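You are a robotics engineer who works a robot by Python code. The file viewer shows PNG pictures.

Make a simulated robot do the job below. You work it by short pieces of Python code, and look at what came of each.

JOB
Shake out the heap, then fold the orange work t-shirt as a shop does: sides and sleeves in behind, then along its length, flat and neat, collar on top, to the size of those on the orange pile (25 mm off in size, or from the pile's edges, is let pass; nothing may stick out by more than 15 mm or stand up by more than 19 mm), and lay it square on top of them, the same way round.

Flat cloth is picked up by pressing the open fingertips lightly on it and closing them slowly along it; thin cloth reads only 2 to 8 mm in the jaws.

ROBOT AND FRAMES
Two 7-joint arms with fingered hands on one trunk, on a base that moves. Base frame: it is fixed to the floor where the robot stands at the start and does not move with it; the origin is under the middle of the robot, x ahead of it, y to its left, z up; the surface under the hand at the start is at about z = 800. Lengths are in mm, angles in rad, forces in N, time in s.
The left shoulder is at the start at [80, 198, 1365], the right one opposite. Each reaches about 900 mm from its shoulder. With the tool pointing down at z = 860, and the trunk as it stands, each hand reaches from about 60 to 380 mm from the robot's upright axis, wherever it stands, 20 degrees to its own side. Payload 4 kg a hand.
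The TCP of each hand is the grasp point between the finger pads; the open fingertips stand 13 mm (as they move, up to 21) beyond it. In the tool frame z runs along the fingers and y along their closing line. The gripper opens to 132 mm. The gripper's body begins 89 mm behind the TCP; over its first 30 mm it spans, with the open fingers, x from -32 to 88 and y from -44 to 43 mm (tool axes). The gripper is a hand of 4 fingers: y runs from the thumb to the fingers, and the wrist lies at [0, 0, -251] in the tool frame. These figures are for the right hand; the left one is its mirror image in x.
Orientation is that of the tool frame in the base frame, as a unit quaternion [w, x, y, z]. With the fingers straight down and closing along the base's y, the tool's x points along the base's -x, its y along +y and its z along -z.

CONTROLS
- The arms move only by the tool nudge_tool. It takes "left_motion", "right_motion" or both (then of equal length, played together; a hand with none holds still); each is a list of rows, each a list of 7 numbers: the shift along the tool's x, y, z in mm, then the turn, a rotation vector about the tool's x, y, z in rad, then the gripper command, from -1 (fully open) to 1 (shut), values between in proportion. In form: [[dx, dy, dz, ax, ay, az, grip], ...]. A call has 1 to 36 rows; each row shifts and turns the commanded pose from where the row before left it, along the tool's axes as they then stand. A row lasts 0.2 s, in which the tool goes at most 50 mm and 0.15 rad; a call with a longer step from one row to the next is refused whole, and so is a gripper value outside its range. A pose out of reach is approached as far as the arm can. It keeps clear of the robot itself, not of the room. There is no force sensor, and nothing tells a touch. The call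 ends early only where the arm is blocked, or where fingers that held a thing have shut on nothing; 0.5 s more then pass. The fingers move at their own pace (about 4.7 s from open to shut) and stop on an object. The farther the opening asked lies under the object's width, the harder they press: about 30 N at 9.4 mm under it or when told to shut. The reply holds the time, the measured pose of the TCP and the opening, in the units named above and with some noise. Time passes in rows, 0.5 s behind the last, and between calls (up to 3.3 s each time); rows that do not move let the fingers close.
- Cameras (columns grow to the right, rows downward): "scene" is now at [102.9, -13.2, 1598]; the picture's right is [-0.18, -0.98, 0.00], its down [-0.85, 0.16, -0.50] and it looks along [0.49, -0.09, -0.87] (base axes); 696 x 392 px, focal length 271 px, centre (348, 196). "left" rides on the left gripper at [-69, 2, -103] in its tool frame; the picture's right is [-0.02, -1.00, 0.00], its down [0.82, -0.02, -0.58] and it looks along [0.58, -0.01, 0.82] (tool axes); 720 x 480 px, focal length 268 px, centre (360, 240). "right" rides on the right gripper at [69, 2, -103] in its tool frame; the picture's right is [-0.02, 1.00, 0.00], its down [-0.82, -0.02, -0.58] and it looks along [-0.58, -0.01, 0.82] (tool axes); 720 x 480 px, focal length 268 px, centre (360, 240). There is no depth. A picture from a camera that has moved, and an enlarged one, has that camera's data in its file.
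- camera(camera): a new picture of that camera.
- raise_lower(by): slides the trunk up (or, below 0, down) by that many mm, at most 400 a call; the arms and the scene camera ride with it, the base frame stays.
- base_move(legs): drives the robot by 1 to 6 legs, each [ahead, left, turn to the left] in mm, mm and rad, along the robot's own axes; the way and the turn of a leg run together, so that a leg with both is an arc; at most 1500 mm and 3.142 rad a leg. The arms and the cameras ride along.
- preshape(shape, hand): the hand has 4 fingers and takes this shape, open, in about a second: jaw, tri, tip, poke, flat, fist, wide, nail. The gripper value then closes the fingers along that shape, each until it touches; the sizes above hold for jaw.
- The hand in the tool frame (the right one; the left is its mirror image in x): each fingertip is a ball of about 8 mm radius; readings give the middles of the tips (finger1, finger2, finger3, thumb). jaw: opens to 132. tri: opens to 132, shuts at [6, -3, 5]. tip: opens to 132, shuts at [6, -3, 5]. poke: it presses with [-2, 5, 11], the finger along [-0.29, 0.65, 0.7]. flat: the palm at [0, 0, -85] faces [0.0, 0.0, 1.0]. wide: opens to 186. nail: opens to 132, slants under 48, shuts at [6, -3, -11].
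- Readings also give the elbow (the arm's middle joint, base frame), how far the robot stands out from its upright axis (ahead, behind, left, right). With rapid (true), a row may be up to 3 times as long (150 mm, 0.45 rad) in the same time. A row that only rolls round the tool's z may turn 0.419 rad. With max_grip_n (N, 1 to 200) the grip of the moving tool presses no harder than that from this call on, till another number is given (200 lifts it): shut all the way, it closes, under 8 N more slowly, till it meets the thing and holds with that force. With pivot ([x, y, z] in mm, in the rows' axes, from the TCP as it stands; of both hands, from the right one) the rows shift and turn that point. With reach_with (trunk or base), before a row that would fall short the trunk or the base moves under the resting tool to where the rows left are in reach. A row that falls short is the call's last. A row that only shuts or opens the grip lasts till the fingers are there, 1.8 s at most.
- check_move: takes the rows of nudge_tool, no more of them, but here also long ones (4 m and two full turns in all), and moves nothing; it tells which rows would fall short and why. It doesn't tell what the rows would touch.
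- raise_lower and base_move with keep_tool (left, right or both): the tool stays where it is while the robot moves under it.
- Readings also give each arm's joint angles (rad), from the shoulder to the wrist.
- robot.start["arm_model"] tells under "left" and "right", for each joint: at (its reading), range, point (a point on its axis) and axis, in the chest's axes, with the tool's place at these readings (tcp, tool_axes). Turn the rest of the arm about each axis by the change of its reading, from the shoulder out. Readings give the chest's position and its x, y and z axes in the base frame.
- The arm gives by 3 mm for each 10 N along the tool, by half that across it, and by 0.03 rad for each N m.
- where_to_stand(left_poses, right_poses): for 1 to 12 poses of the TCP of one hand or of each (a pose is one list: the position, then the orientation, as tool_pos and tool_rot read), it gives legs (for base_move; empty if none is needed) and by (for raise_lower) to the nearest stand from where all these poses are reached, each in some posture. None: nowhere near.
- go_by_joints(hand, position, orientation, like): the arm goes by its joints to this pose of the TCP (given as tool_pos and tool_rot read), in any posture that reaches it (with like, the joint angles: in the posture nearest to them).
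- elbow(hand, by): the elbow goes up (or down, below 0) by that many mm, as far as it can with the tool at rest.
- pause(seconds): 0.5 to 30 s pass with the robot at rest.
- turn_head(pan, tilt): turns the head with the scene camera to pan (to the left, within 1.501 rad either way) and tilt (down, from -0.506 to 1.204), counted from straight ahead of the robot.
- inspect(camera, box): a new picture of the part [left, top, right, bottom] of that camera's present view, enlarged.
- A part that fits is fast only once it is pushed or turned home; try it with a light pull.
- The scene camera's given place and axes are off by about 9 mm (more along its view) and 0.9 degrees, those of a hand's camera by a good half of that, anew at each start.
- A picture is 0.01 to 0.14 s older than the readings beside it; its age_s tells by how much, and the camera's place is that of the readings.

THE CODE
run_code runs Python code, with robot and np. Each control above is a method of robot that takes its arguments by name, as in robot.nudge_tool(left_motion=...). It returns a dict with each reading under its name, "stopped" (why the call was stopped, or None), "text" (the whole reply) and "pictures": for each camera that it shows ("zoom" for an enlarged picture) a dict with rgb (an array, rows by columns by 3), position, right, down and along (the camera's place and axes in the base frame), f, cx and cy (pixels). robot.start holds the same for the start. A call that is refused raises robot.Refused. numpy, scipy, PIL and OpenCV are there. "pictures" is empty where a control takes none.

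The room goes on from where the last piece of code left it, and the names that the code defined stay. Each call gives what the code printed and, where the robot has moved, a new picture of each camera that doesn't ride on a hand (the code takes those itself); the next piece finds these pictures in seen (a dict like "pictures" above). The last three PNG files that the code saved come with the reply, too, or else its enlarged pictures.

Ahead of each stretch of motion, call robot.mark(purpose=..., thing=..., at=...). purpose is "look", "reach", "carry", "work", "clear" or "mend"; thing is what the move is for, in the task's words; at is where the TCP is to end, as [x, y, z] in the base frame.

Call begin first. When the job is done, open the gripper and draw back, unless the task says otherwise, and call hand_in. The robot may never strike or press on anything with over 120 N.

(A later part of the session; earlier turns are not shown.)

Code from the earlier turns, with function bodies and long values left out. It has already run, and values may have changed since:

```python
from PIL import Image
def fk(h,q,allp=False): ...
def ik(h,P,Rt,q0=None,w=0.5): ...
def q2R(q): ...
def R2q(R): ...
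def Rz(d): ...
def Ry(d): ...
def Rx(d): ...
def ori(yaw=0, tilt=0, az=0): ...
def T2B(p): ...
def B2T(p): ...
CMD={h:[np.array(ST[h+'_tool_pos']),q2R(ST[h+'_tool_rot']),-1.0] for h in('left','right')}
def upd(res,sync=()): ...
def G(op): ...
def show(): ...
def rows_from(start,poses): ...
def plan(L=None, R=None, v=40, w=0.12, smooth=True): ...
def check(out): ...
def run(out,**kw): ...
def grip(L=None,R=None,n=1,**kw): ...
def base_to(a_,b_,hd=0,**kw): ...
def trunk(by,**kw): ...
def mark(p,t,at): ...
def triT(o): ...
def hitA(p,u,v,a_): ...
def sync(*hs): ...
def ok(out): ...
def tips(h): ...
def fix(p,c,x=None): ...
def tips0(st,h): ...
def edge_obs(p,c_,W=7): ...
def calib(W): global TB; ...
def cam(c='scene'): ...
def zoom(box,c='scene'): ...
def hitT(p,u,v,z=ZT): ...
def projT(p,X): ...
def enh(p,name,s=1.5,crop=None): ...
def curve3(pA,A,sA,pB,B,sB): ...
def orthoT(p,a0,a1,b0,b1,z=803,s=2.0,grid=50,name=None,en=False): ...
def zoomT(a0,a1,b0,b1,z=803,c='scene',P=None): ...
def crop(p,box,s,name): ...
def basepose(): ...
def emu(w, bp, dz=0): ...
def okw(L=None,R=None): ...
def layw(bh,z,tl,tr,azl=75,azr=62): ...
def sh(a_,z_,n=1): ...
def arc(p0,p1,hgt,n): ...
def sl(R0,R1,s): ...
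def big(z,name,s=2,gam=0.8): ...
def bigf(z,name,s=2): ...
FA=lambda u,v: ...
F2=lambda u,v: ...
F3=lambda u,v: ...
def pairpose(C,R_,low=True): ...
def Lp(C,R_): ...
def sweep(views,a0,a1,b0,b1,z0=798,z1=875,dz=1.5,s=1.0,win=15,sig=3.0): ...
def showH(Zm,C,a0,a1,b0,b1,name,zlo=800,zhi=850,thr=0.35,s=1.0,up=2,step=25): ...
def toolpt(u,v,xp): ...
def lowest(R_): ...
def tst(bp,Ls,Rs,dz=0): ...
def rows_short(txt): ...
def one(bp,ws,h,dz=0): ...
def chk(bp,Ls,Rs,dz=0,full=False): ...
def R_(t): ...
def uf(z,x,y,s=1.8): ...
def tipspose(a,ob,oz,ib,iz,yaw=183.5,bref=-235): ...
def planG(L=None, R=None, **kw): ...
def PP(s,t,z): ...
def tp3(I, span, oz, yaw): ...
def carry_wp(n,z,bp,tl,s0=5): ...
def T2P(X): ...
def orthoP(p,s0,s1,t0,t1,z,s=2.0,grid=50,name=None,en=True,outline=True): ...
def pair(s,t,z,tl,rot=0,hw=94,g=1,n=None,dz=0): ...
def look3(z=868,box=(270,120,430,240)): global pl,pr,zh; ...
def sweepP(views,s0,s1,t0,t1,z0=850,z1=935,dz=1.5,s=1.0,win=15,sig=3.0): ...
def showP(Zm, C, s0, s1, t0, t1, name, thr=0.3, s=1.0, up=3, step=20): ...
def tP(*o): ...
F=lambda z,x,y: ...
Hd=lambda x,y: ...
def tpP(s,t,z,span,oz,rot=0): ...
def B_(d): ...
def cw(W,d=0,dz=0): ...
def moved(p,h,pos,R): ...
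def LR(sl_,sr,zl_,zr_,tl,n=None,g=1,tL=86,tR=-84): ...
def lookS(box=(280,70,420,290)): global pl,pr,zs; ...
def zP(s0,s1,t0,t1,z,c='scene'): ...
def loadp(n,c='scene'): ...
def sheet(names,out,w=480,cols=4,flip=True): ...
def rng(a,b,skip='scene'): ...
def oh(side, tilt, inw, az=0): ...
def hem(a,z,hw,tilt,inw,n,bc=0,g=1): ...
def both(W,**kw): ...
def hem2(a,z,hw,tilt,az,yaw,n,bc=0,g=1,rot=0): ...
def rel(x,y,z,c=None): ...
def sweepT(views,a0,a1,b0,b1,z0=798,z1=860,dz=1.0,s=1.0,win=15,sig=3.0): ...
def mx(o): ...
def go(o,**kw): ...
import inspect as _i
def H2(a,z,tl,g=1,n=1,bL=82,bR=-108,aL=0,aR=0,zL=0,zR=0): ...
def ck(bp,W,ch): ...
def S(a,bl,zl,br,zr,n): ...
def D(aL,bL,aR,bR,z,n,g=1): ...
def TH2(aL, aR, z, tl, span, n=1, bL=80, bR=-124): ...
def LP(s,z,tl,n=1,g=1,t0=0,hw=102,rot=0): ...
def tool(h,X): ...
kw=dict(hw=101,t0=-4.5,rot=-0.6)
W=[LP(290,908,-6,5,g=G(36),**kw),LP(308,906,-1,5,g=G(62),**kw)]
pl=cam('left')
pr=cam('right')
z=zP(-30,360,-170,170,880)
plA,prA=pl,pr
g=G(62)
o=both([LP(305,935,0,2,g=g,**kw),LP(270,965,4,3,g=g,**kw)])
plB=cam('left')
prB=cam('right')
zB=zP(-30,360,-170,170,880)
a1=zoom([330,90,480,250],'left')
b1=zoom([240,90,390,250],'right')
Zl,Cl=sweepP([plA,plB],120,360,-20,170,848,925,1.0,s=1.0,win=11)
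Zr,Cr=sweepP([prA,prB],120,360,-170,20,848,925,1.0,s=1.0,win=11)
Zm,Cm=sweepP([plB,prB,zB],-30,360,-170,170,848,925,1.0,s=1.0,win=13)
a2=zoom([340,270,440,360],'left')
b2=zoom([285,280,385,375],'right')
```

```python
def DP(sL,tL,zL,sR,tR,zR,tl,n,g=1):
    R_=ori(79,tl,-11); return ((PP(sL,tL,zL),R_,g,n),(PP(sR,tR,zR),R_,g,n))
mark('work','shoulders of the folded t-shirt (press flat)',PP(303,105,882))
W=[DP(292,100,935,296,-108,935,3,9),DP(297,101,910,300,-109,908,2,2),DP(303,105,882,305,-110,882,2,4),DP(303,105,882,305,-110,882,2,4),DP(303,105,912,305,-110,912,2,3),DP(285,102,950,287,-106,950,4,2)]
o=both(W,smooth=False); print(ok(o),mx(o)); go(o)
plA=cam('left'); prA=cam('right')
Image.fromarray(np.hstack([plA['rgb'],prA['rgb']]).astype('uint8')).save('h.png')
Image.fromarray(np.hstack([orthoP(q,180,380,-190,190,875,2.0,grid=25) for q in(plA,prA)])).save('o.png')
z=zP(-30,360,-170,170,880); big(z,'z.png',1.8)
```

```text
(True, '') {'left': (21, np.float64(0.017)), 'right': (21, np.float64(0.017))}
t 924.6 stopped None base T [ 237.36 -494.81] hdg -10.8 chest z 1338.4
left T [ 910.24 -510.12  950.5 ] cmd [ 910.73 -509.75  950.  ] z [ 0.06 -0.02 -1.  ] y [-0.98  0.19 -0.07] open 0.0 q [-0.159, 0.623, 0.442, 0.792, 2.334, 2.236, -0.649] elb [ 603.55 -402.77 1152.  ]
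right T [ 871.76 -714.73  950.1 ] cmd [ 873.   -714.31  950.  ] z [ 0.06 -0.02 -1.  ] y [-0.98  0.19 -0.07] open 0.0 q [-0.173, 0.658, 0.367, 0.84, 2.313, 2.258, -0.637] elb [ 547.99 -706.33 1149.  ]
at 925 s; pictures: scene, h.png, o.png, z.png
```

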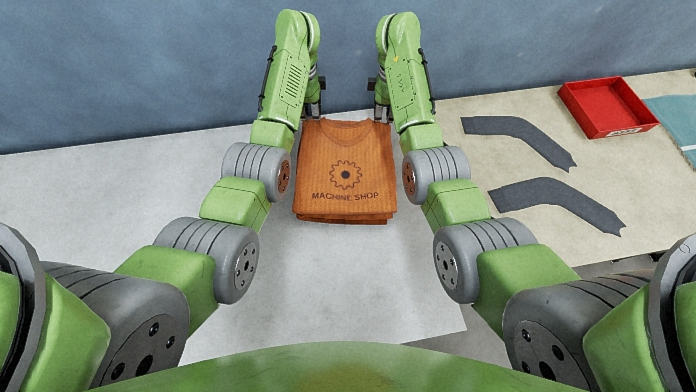

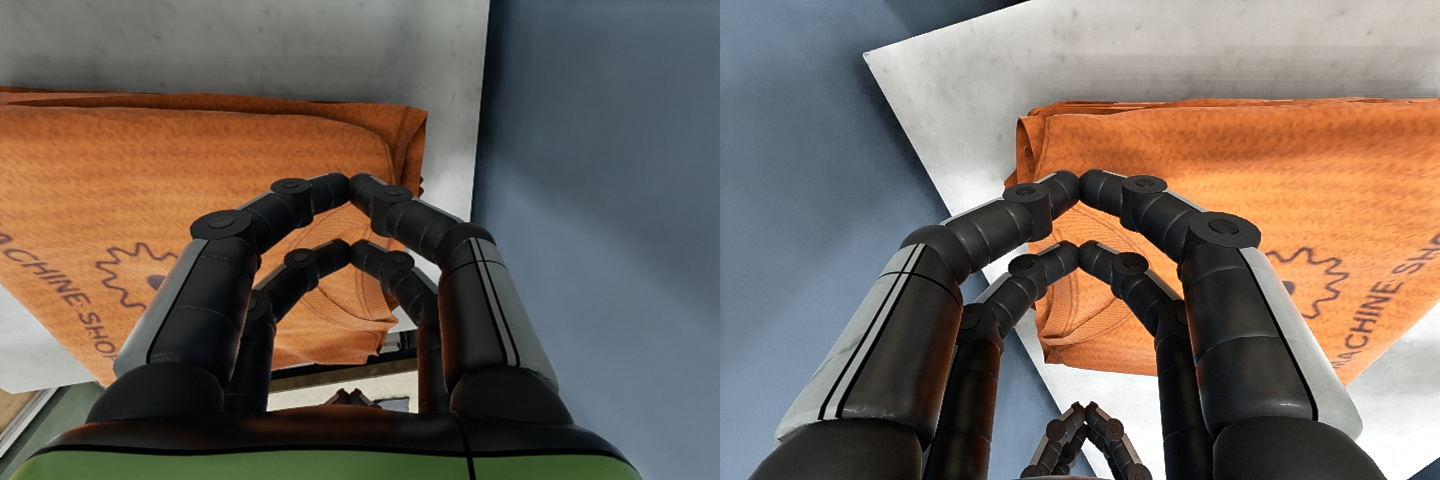

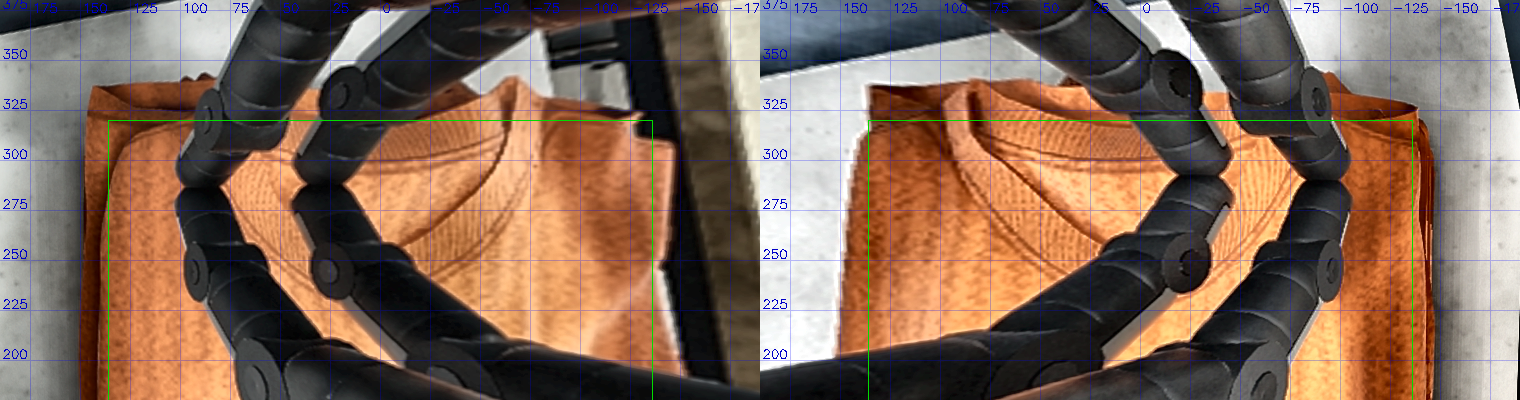

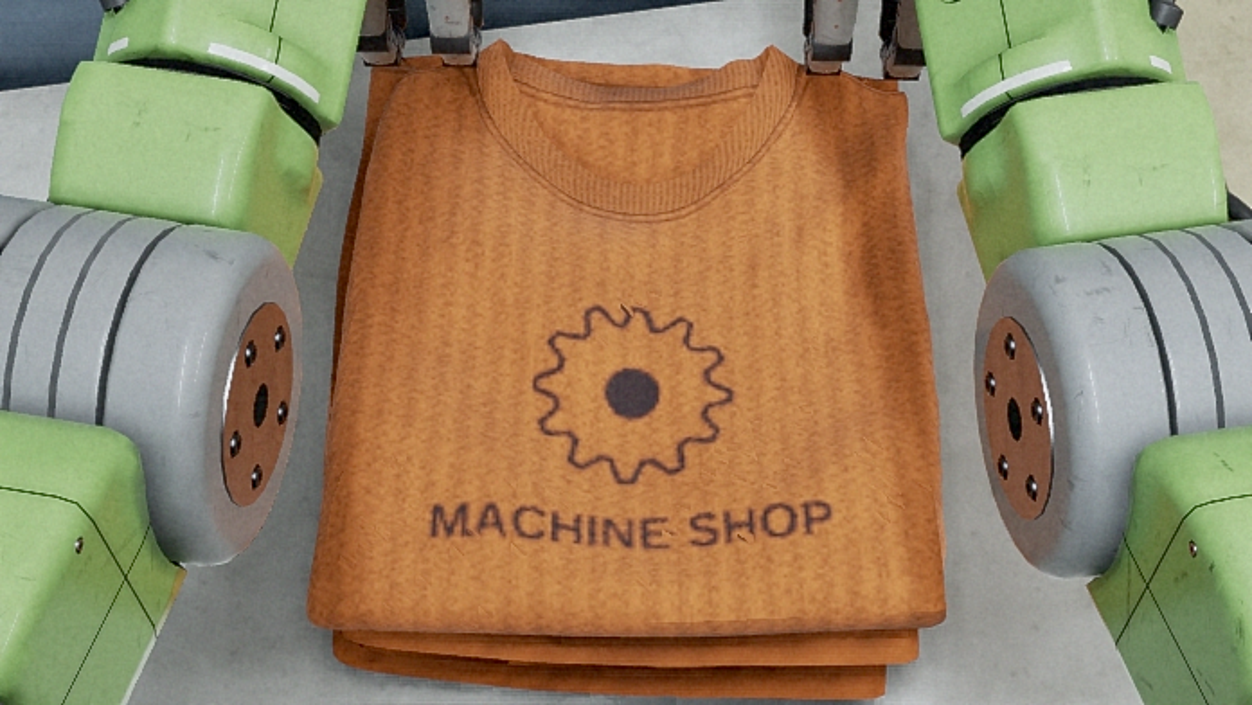

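```python
mark('reach','fold of the folded t-shirt',PP(45,100,925))
V_=[(plA,prA)]
for s_,z_,tl in((215,965,6),(130,965,8),(55,945,8)):
    go(both([DP(s_,100,z_,s_,-102,z_,tl,3)],smooth=False)); V_.append((cam('left'),cam('right')))
def hmap(V,s0,s1,z0=846,z1=905,win=11):
    out=[]
    for i,(t0,t1) in enumerate(((0,165),(-165,0))):
        Z,C=sweepP([v[i] for v in V],s0,s1,t0,t1,z0,z1,1.0,s=1.0,win=win); showP(Z,C,s0,s1,t0,t1,'a.png',up=4,step=12); out.append(np.array(Image.open('a.png')))
    return np.hstack(out)
Image.fromarray(hmap(V_[:3],160,355)).save('c.png'); Image.fromarray(hmap(V_[1:],-20,170)).save('d.png')
Image.fromarray(np.hstack([orthoP(V_[2][0],-30,360,90,170,875,3,grid=10),orthoP(V_[2][1],-30,360,-170,-90,875,3,grid=10),orthoP(V_[3][0],-30,360,90,170,875,3,grid=10),orthoP(V_[3][1],-30,360,-170,-90,875,3,grid=10)])).save('o.png')
Image.open('c.png').save('c.png'); Image.open('d.png').save('d.png')
```

```text
t 926.5 stopped None base T [ 237.36 -494.81] hdg -10.8 chest z 1338.4
left T [ 839.89 -497.83  966.  ] cmd [ 841.63 -498.36  965.  ] z [ 0.1  -0.03 -0.99] y [-0.98  0.19 -0.1 ] open 0.0 q [-0.185, 0.23, 0.763, 1.042, 2.142, 2.499, -0.812] elb [ 541.61 -386.37 1114.  ]
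right T [ 802.06 -697.34  965.7 ] cmd [ 803.09 -696.65  965.  ] z [ 0.1  -0.02 -1.  ] y [-0.98  0.19 -0.1 ] open 0.0 q [-0.209, 0.274, 0.682, 1.091, 2.098, 2.545, -0.812] elb [ 486.82 -698.13 1110.  ]
t 927.7 stopped None base T [ 237.36 -494.81] hdg -10.8 chest z 1341.4
left T [ 757.2  -482.36  966.2 ] cmd [ 758.19 -482.14  965.  ] z [ 0.14 -0.03 -0.99] y [-0.97  0.19 -0.14] open 0.0 q [-0.227, -0.145, 0.932, 1.353, 2.0, 2.658, -0.908] elb [ 466.6 -362.9 1082. ]
right T [ 718.87 -680.77  965.6 ] cmd [ 719.65 -680.43  965.  ] z [ 0.13 -0.03 -0.99] y [-0.97  0.19 -0.13] open 0.0 q [-0.258, -0.143, 0.955, 1.316, 1.995, 2.651, -0.859] elb [ 405.78 -693.74 1086.  ]
t 928.9 stopped None base T [ 237.36 -494.81] hdg -10.8 chest z 1341.4
left T [ 683.05 -467.7   945.8 ] cmd [ 684.57 -467.83  945.  ] z [ 0.14 -0.03 -0.99] y [-0.97  0.19 -0.14] open 0.0 q [-0.276, -0.421, 0.955, 1.606, 1.99, 2.662, -0.864] elb [ 398.8  -335.83 1062.  ]
right T [ 645.33 -666.32  946.  ] cmd [ 646.03 -666.12  945.  ] z [ 0.13 -0.03 -0.99] y [-0.97  0.19 -0.13] open 0.0 q [-0.318, -0.419, 0.983, 1.564, 1.977, 2.662, -0.812] elb [ 334.67 -696.45 1065.  ]
at 929 s; pictures: scene, o.png, c.png, d.png
```

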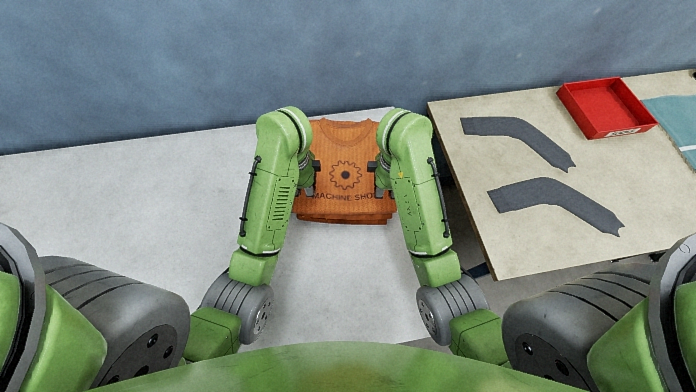

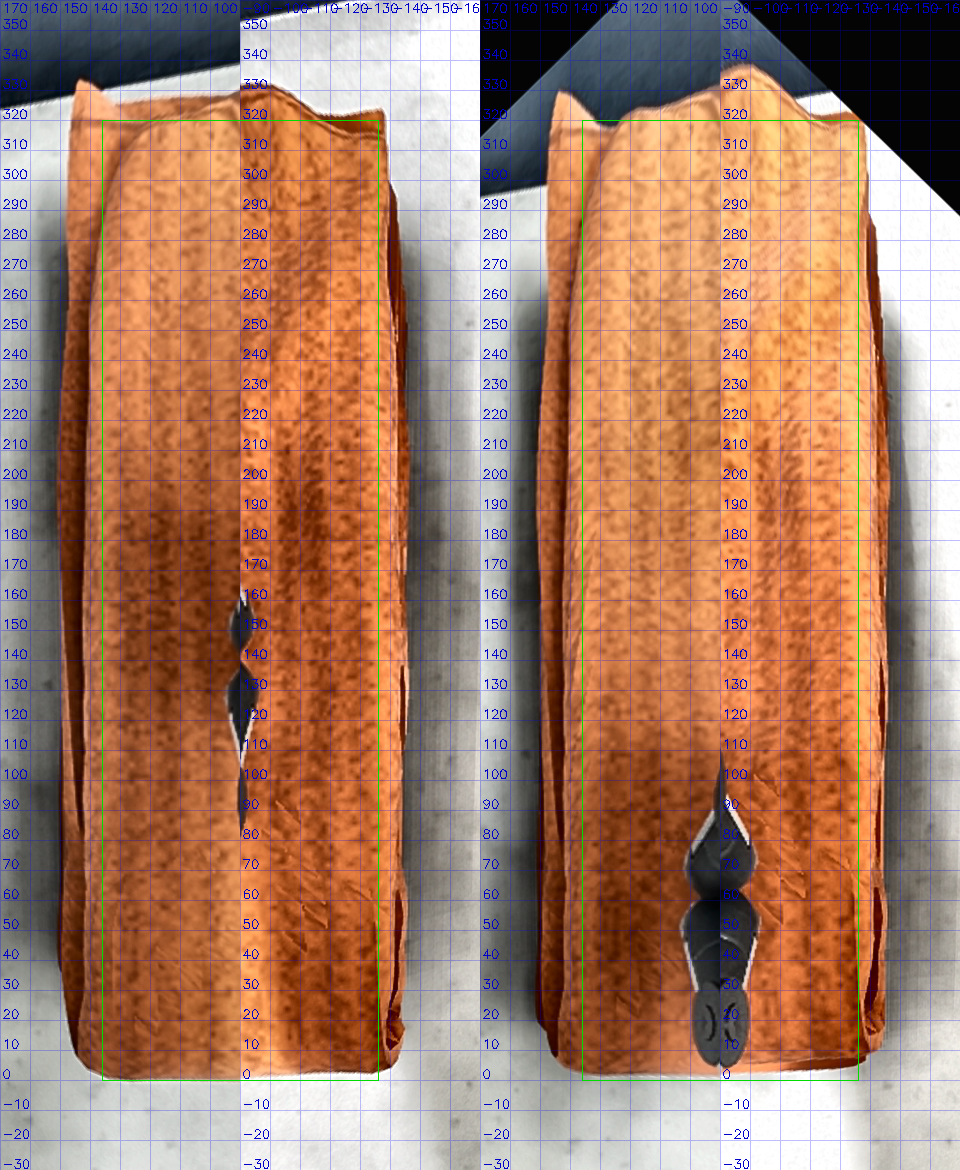

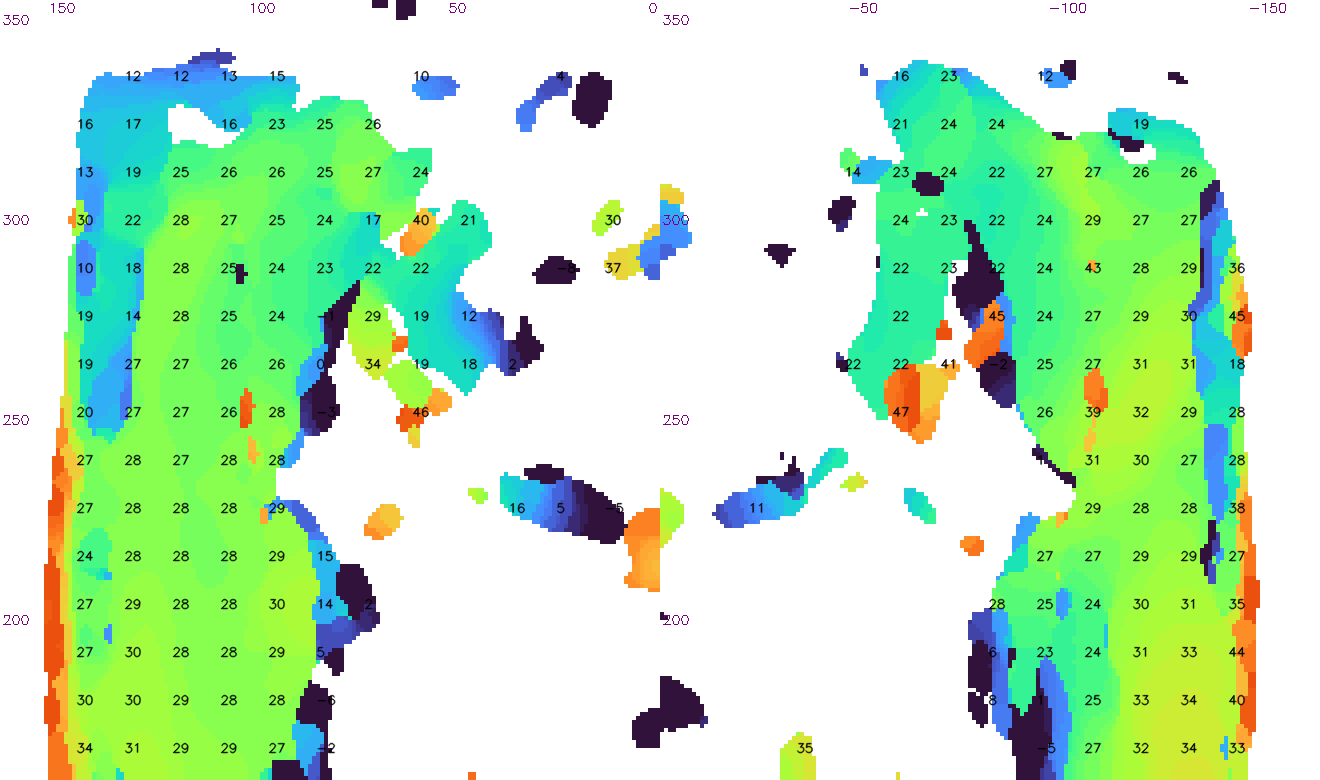

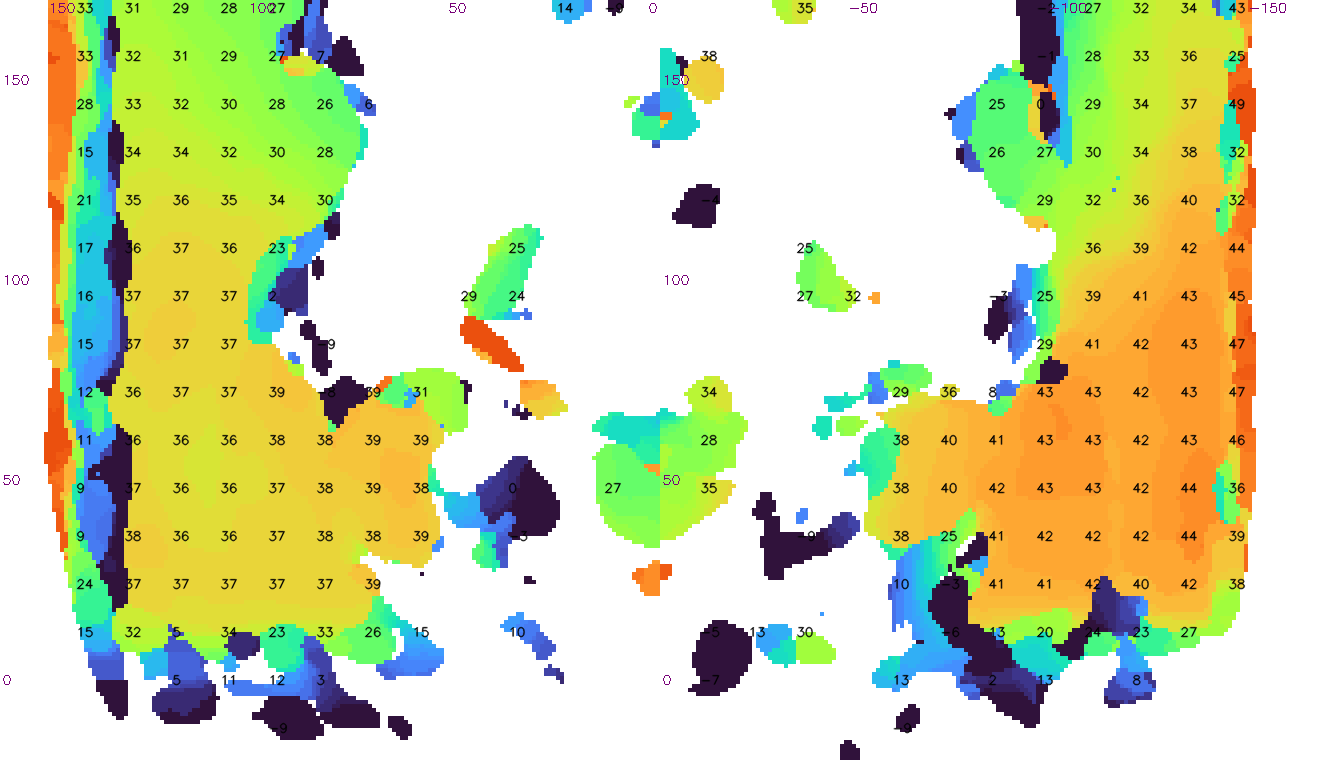

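```python
mark('work','fold of the folded t-shirt (press flat)',PP(20,92,879))
W=[DP(62,90,915,62,-96,915,0,3),DP(62,90,882,62,-96,882,0,4),DP(62,90,882,62,-96,882,0,2),DP(58,90,912,58,-96,914,0,2),DP(20,90,910,22,-96,912,0,3),DP(18,90,879,20,-96,879,0,4),DP(18,90,879,20,-96,879,0,4),DP(18,90,912,20,-96,912,0,3),DP(22,96,945,22,-98,945,4,2)]
o=both(W,smooth=False); print(ok(o),mx(o)); go(o)
vA=(cam('left'),cam('right')); z=zP(-30,360,-170,170,880)
Image.fromarray(np.hstack([vA[0]['rgb'],vA[1]['rgb']]).astype('uint8')).save('h.png')
Z,C=sweepP([vA[0],vA[1],z],-20,200,-165,165,846,905,1.0,s=1.0,win=13); showP(Z,C,-20,200,-165,165,'c.png',up=4,step=15)
Image.fromarray(np.hstack([orthoP(vA[0],-30,300,90,170,875,3,grid=10),orthoP(vA[1],-30,300,-170,-90,875,3,grid=10)])).save('o.png')
```

```text
(True, '') {'left': (17, np.float64(0.047)), 'right': (17, np.float64(0.047))}
t 935.5 stopped None base T [ 237.36 -494.81] hdg -10.8 chest z 1341.4
left T [ 650.13 -465.69  945.1 ] cmd [ 651.41 -465.46  945.  ] z [ 0.07 -0.02 -1.  ] y [-0.98  0.19 -0.07] open 0.0 q [-0.302, -0.538, 1.079, 1.562, 1.908, 2.777, -0.932] elb [ 383.83 -329.43 1072.  ]
right T [ 613.31 -655.73  946.1 ] cmd [ 614.4 -655.9  945. ] z [ 0.07 -0.01 -1.  ] y [-0.98  0.19 -0.07] open 0.0 q [-0.347, -0.534, 1.096, 1.539, 1.901, 2.772, -0.867] elb [ 317.91 -697.04 1074.  ]
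at 936 s; pictures: scene, h.png, c.png, o.png
```

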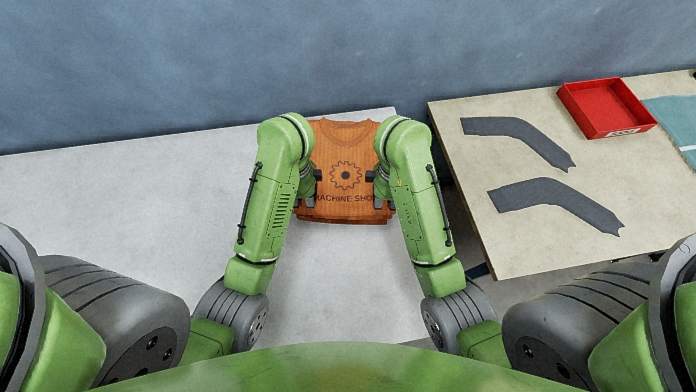

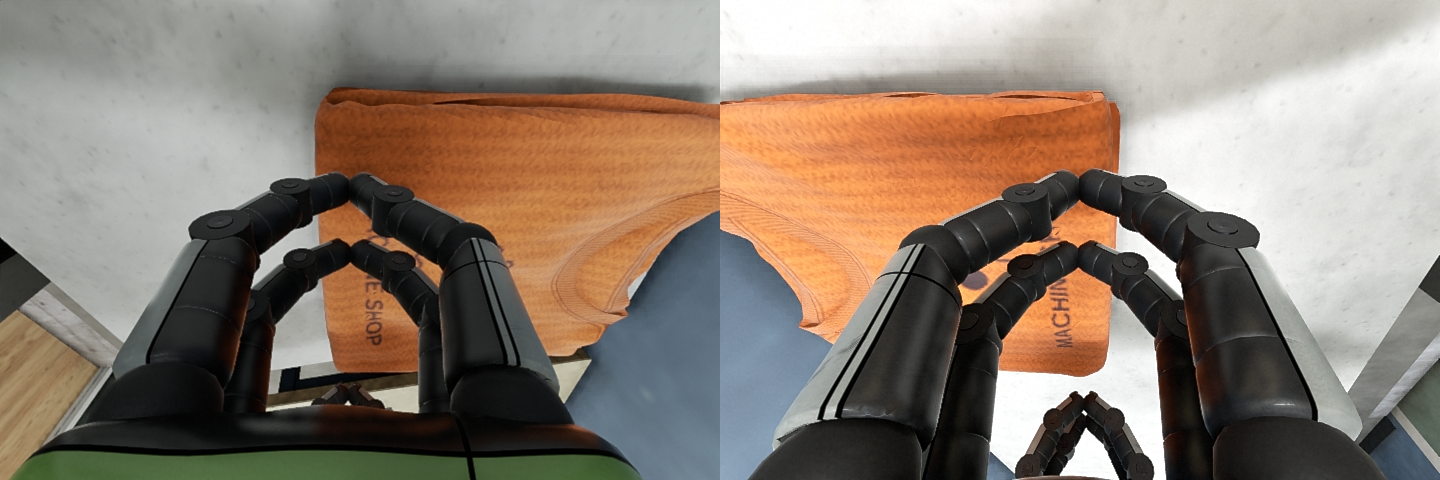

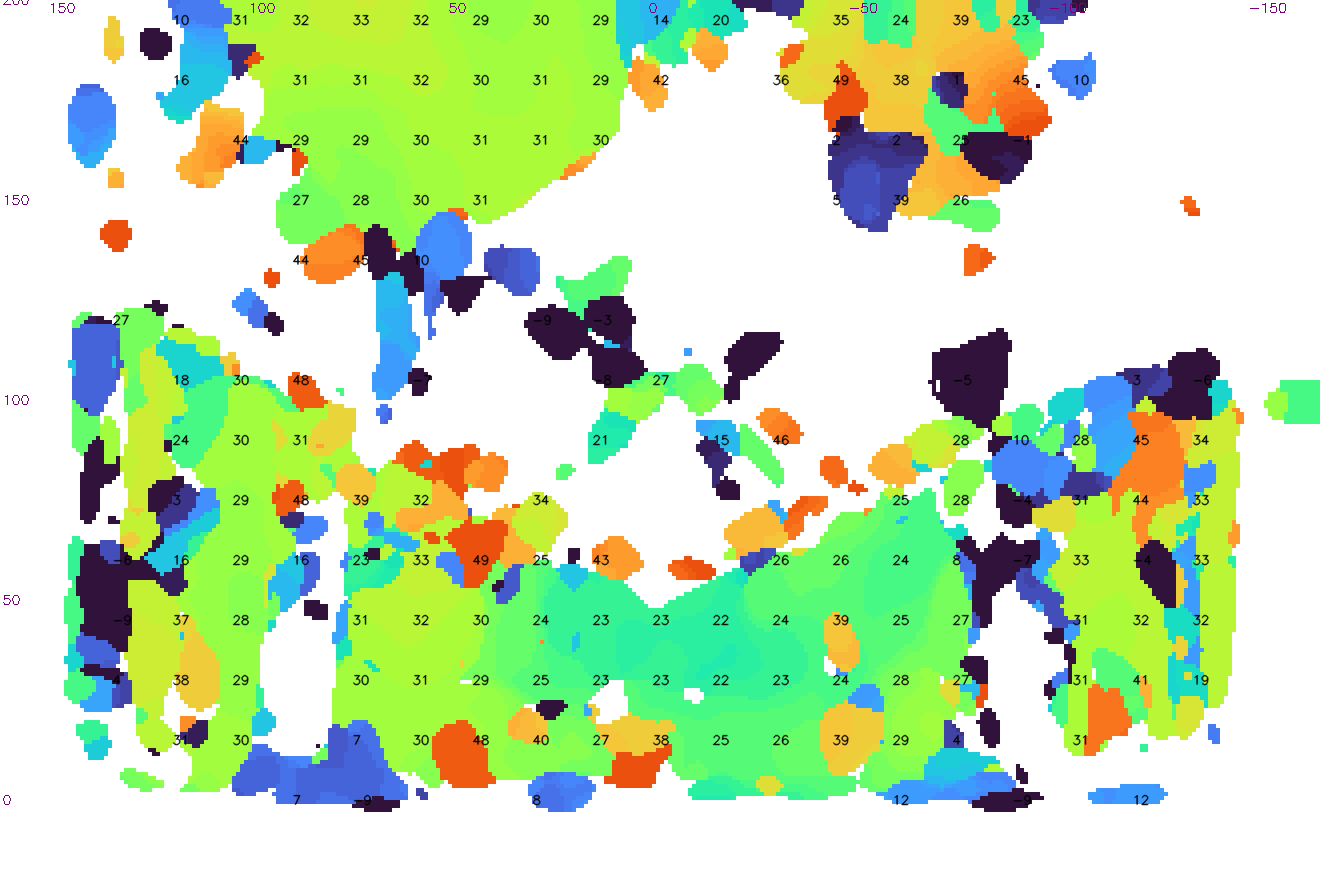

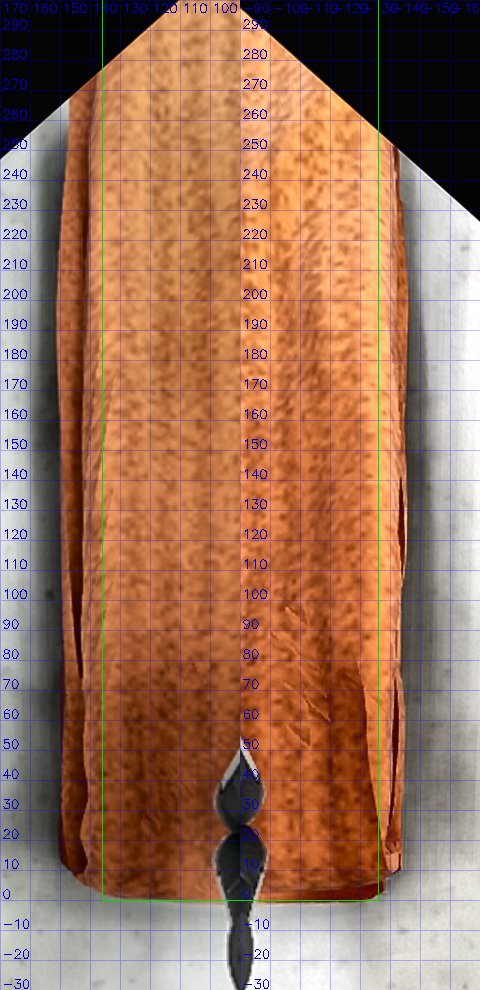

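```python
mark('clear','folded t-shirt on the pile',PP(-40,120,985))
W=[DP(-40,120,985,-40,-120,985,22,8,g=G(44))]
o=planG(L=[w[0] for w in W],R=[w[1] for w in W],smooth=False); go(o)
vB=(cam('left'),cam('right')); z=zP(-30,360,-170,170,880)
Image.fromarray(np.hstack([vB[0]['rgb'],vB[1]['rgb']]).astype('uint8')).save('h.png')
Image.fromarray(hmap([vA,vB],-20,260,win=13)).save('c.png')
big(z,'z.png',1.8)
```

```text
t 938.2 stopped None base T [ 237.36 -494.81] hdg -10.8 chest z 1340.9
left T [ 593.99 -430.19  984.9 ] cmd [ 595.13 -430.07  985.  ] z [ 0.37 -0.08 -0.93] y [-0.91  0.18 -0.37] open 43.0 q [-0.394, -0.836, 0.831, 2.232, 2.11, 2.372, -0.571] elb [ 280.98 -265.92 1060.  ]
right T [ 548.23 -665.97  985.1 ] cmd [ 549.34 -665.66  985.  ] z [ 0.36 -0.07 -0.93] y [-0.91  0.18 -0.37] open 43.0 q [-0.496, -0.836, 0.874, 2.185, 2.035, 2.409, -0.499] elb [ 204.87 -728.26 1062.  ]
at 938 s; pictures: scene, a.png, c.png, z.png
```

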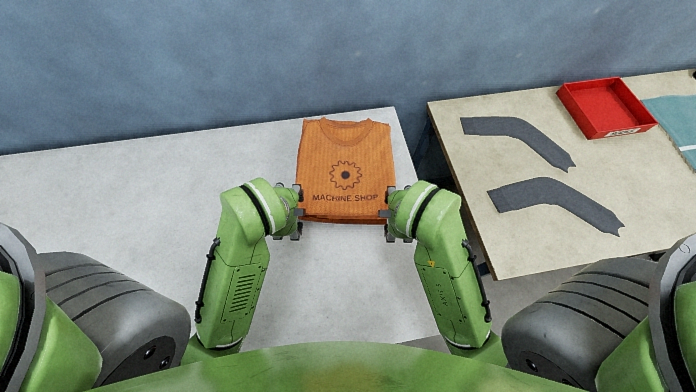

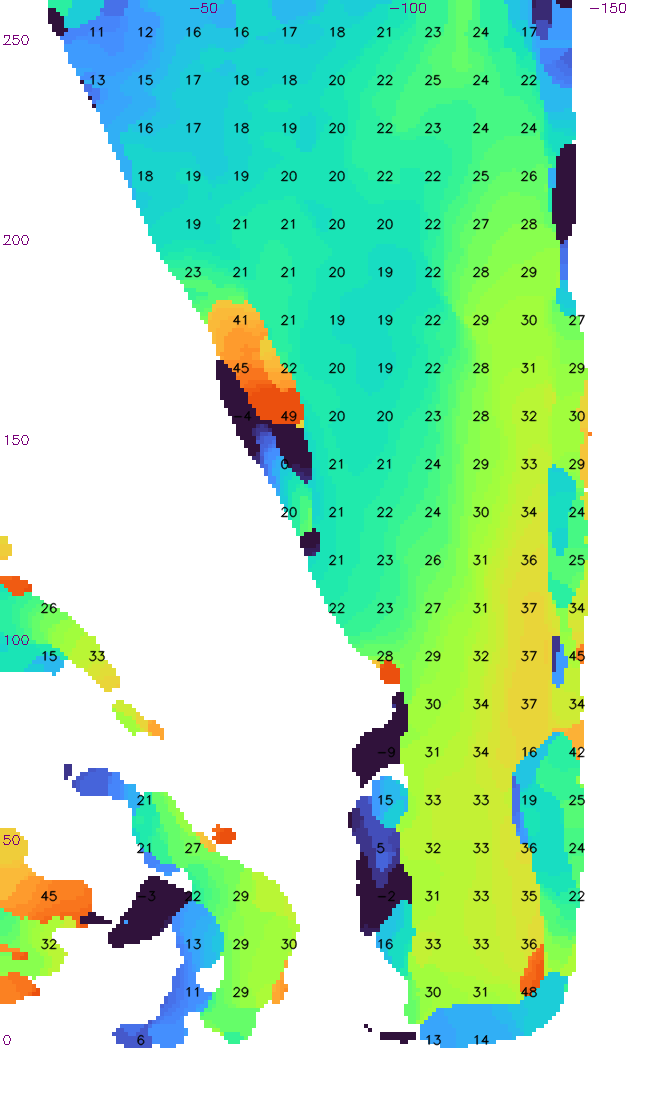

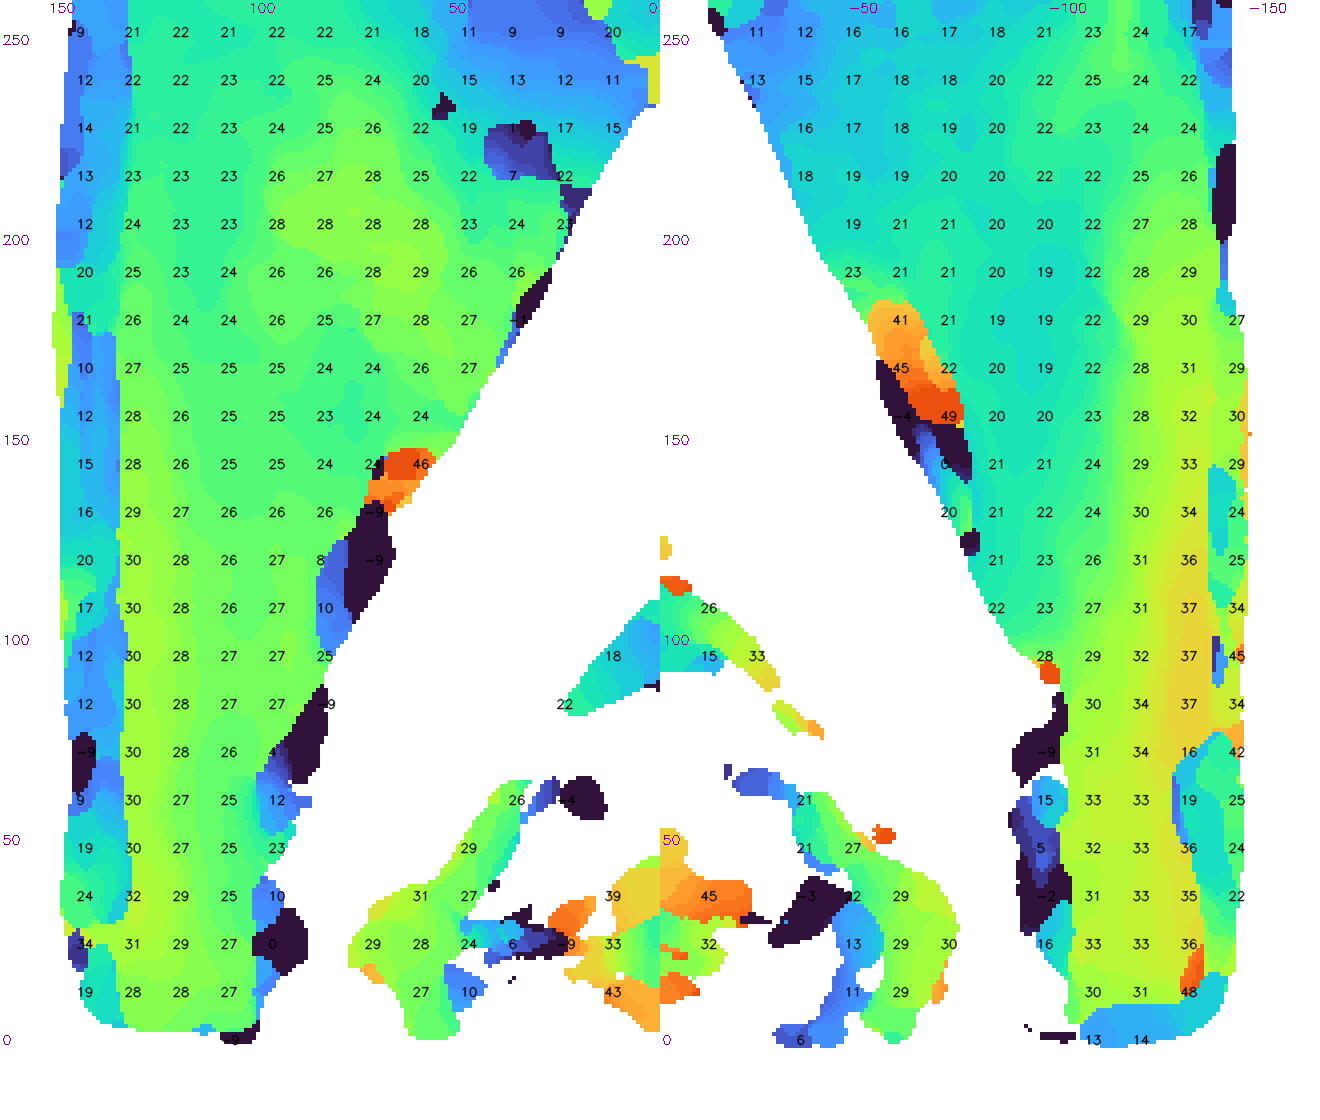

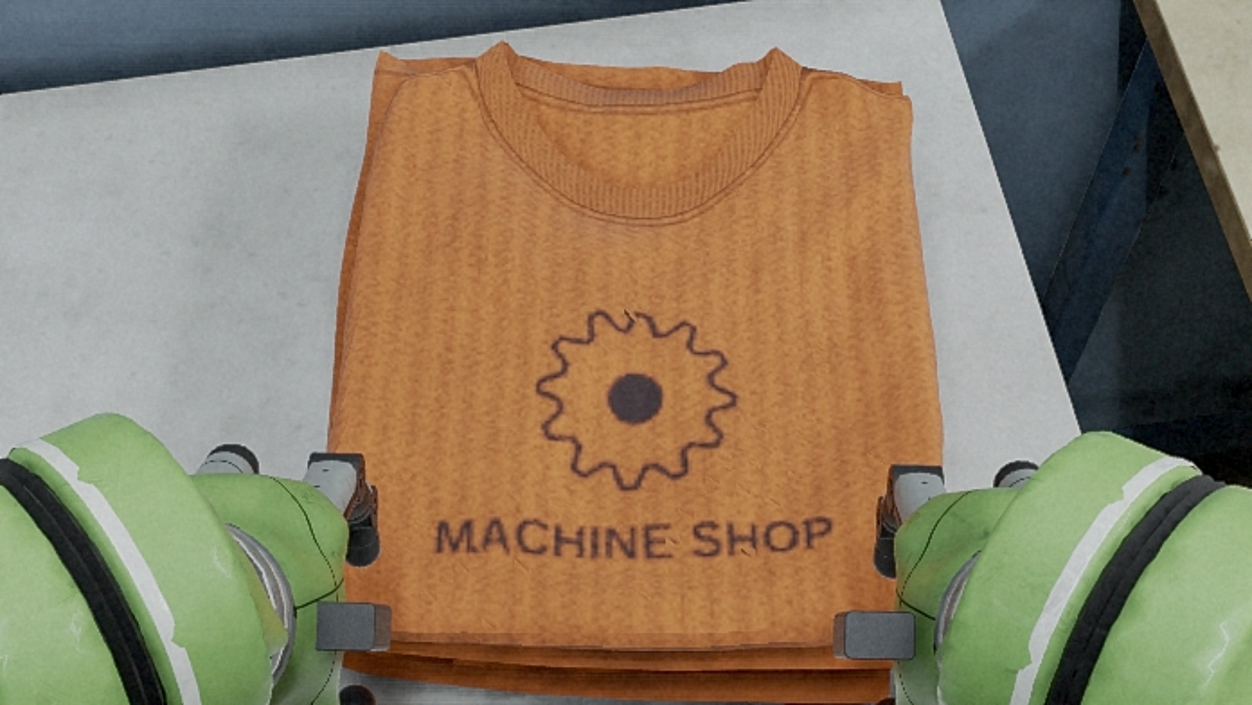

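```python
R0p=ori(79,0,-11); g=G(55)
mark('work','right side fold of the folded t-shirt (press flat)',PP(60,-113,883))
o=plan(R=[(PP(45,-117,935),ori(79,4,-11),g,5),(PP(60,-117,908),R0p,g,2),(PP(60,-113,883),R0p,g,4),(PP(60,-113,883),R0p,g,3),(PP(62,-114,910),R0p,g,2),(PP(95,-117,910),R0p,g,2),(PP(95,-113,883),R0p,g,4),(PP(95,-113,883),R0p,g,3),(PP(95,-114,912),R0p,g,2),(PP(70,-112,955),ori(79,4,-11),g,3)],smooth=False)
print(ok(o),mx(o)); go(o)
r1=cam('right')
mark('clear','folded t-shirt on the pile',PP(-40,-120,985))
go(plan(R=[(PP(-40,-120,985),ori(79,22,-11),G(70),5)],smooth=False))
r2=cam('right')
Z,C=sweepP([r1,r2],-20,300,-165,-40,846,905,1.0,s=1.0,win=13); showP(Z,C,-20,300,-165,-40,'c.png',up=4,step=12)
Image.fromarray(np.hstack([orthoP(vB[0],-30,360,90,170,868,3,grid=10),orthoP(r1,-30,360,-170,-90,875,3,grid=10),orthoP(r2,-30,360,-170,-90,875,3,grid=10)])).save('o.png')
```

```text
(True, '') {'right': (20, np.float64(0.063))}
t 944.7 stopped None base T [ 237.36 -494.81] hdg -10.8 chest z 1344.4
left T [ 594.3  -429.87  984.6 ] cmd [ 595.13 -430.07  985.  ] z [ 0.37 -0.08 -0.93] y [-0.91  0.18 -0.37] open 43.0 q [-0.393, -0.808, 0.784, 2.255, 2.112, 2.372, -0.571] elb [ 280.98 -265.92 1060.  ]
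right T [ 657.8  -678.89  954.5 ] cmd [ 658.84 -678.8   955.  ] z [ 0.06 -0.01 -1.  ] y [-0.98  0.19 -0.07] open 54.9 q [-0.262, -0.447, 1.22, 1.272, 2.042, 2.618, -0.815] elb [ 354.3  -698.04 1098.  ]
t 946.2 stopped None base T [ 237.36 -494.81] hdg -10.8 chest z 1339.4
left T [ 593.92 -430.    984.5 ] cmd [ 595.13 -430.07  985.  ] z [ 0.37 -0.08 -0.93] y [-0.91  0.18 -0.37] open 43.0 q [-0.393, -0.805, 0.794, 2.258, 2.084, 2.409, -0.599] elb [ 283.53 -267.15 1055.  ]
right T [ 548.32 -665.94  984.6 ] cmd [ 549.34 -665.66  985.  ] z [ 0.37 -0.07 -0.93] y [-0.91  0.18 -0.37] open 69.3 q [-0.501, -0.913, 0.963, 2.136, 2.082, 2.337, -0.44] elb [ 199.21 -730.24 1071.  ]
at 946 s; pictures: scene, c.png, o.png
```

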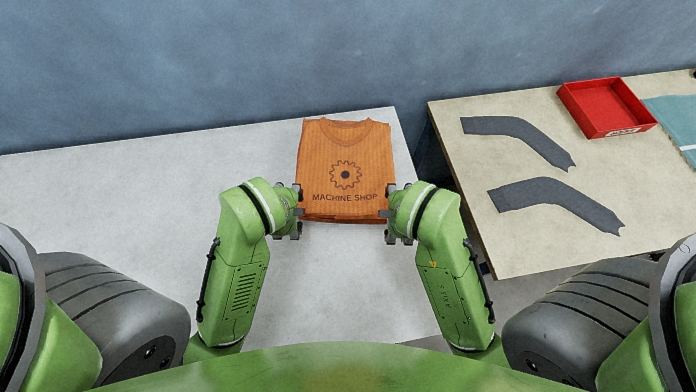

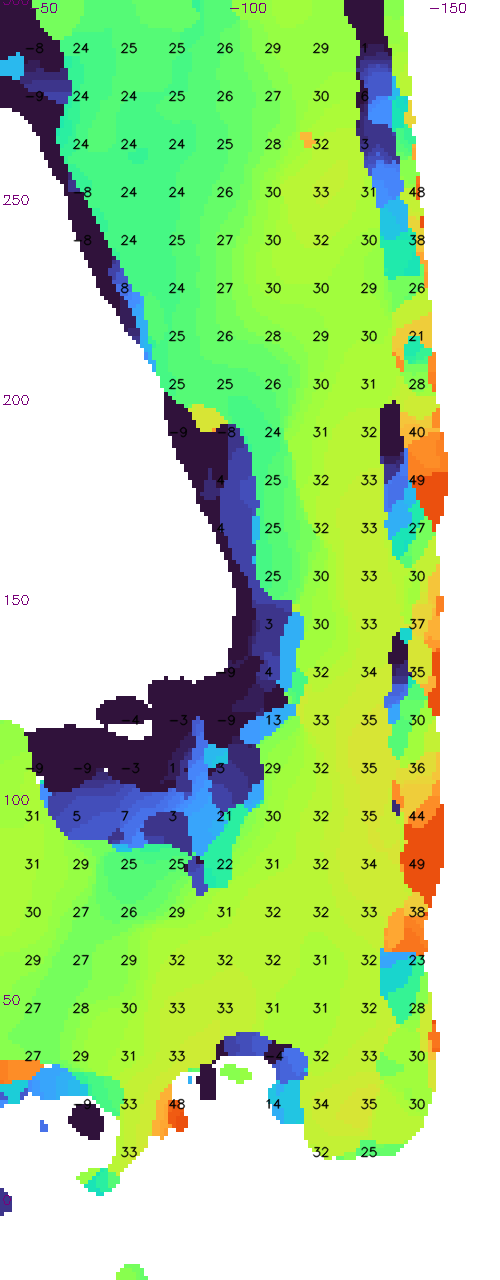

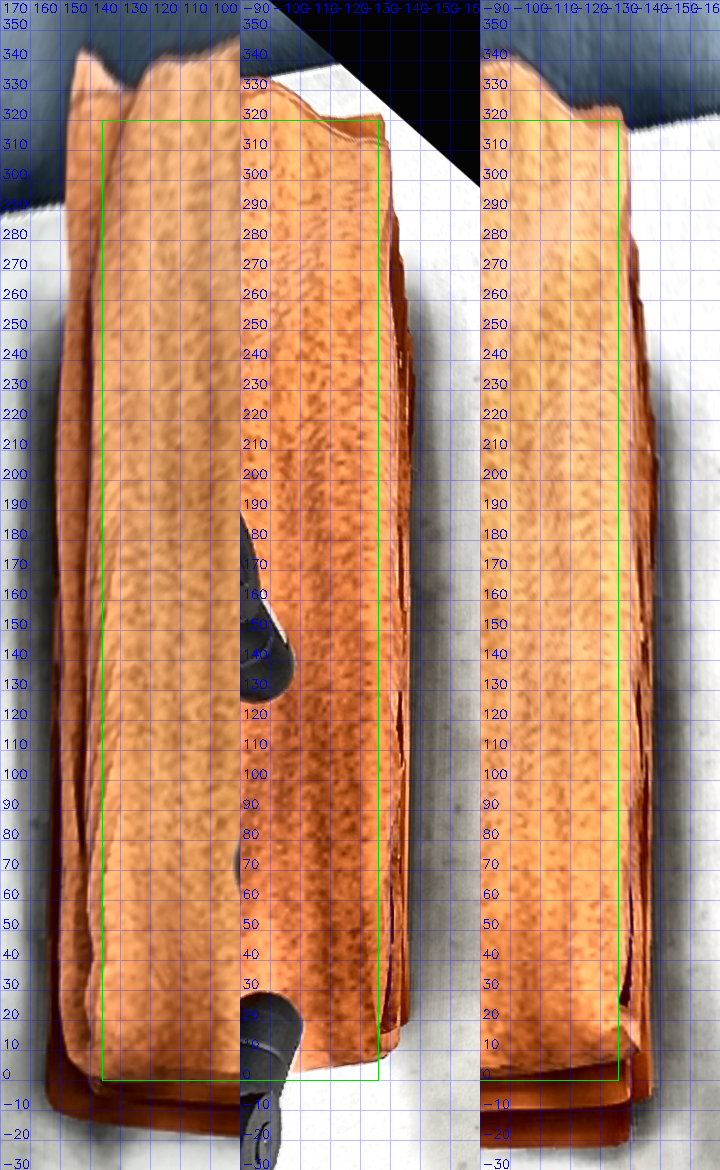

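```python
mark('clear','folded t-shirt on the pile',PP(-105,200,1005))
W=[DP(-105,200,1005,-105,-200,1005,35,16,g=-1)]
o=planG(L=[w[0] for w in W],R=[w[1] for w in W],smooth=False); print(ok(o)); go(o)
vC=(cam('left'),cam('right')); z=zP(-30,360,-170,170,870); big(z,'z.png',1.8)
zl=zP(-20,350,-150,150,860,'left'); zr=zP(-20,350,-150,150,860,'right')
Image.fromarray(np.hstack([zl['rgb'],zr['rgb']]).astype('uint8')).save('h.png')
orthoP(z,-40,380,-180,180,880,2.2,name='o.png')
```

```text
(False, 'left hand would fall short: row 12, 13, 14, 15, 16 (row 12: joint 2, 4 at its end (1 is at the shoulder); short by 7.0 mm and 0.017 rad; no clear post | right hand would fall short: row 12, 13, 14, 15, 16 (row 12: joint 2, 4 at its end (1 is at the shoulder); short by 4.0 mm and 0.0 rad; no clear postu')
NOT RUN (False, 'left hand would fall short: row 12, 13, 14, 15, 16 (row 12: joint 2, 4 at its end (1 is at the shoulder); short by 7.0 mm and 0.017 rad; no clear post | right hand would fall short: row 12, 13, 14, 15, 16 (row 12: joint 2, 4 at its end (1 is at the shoulder); short by 4.0 mm and 0.0 rad; no clear postu') {'left': (7, np.float64(0.014)), 'right': (7, np.float64(0.014))}
at 946 s; pictures: scene, z.png, h.png, o.png
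```

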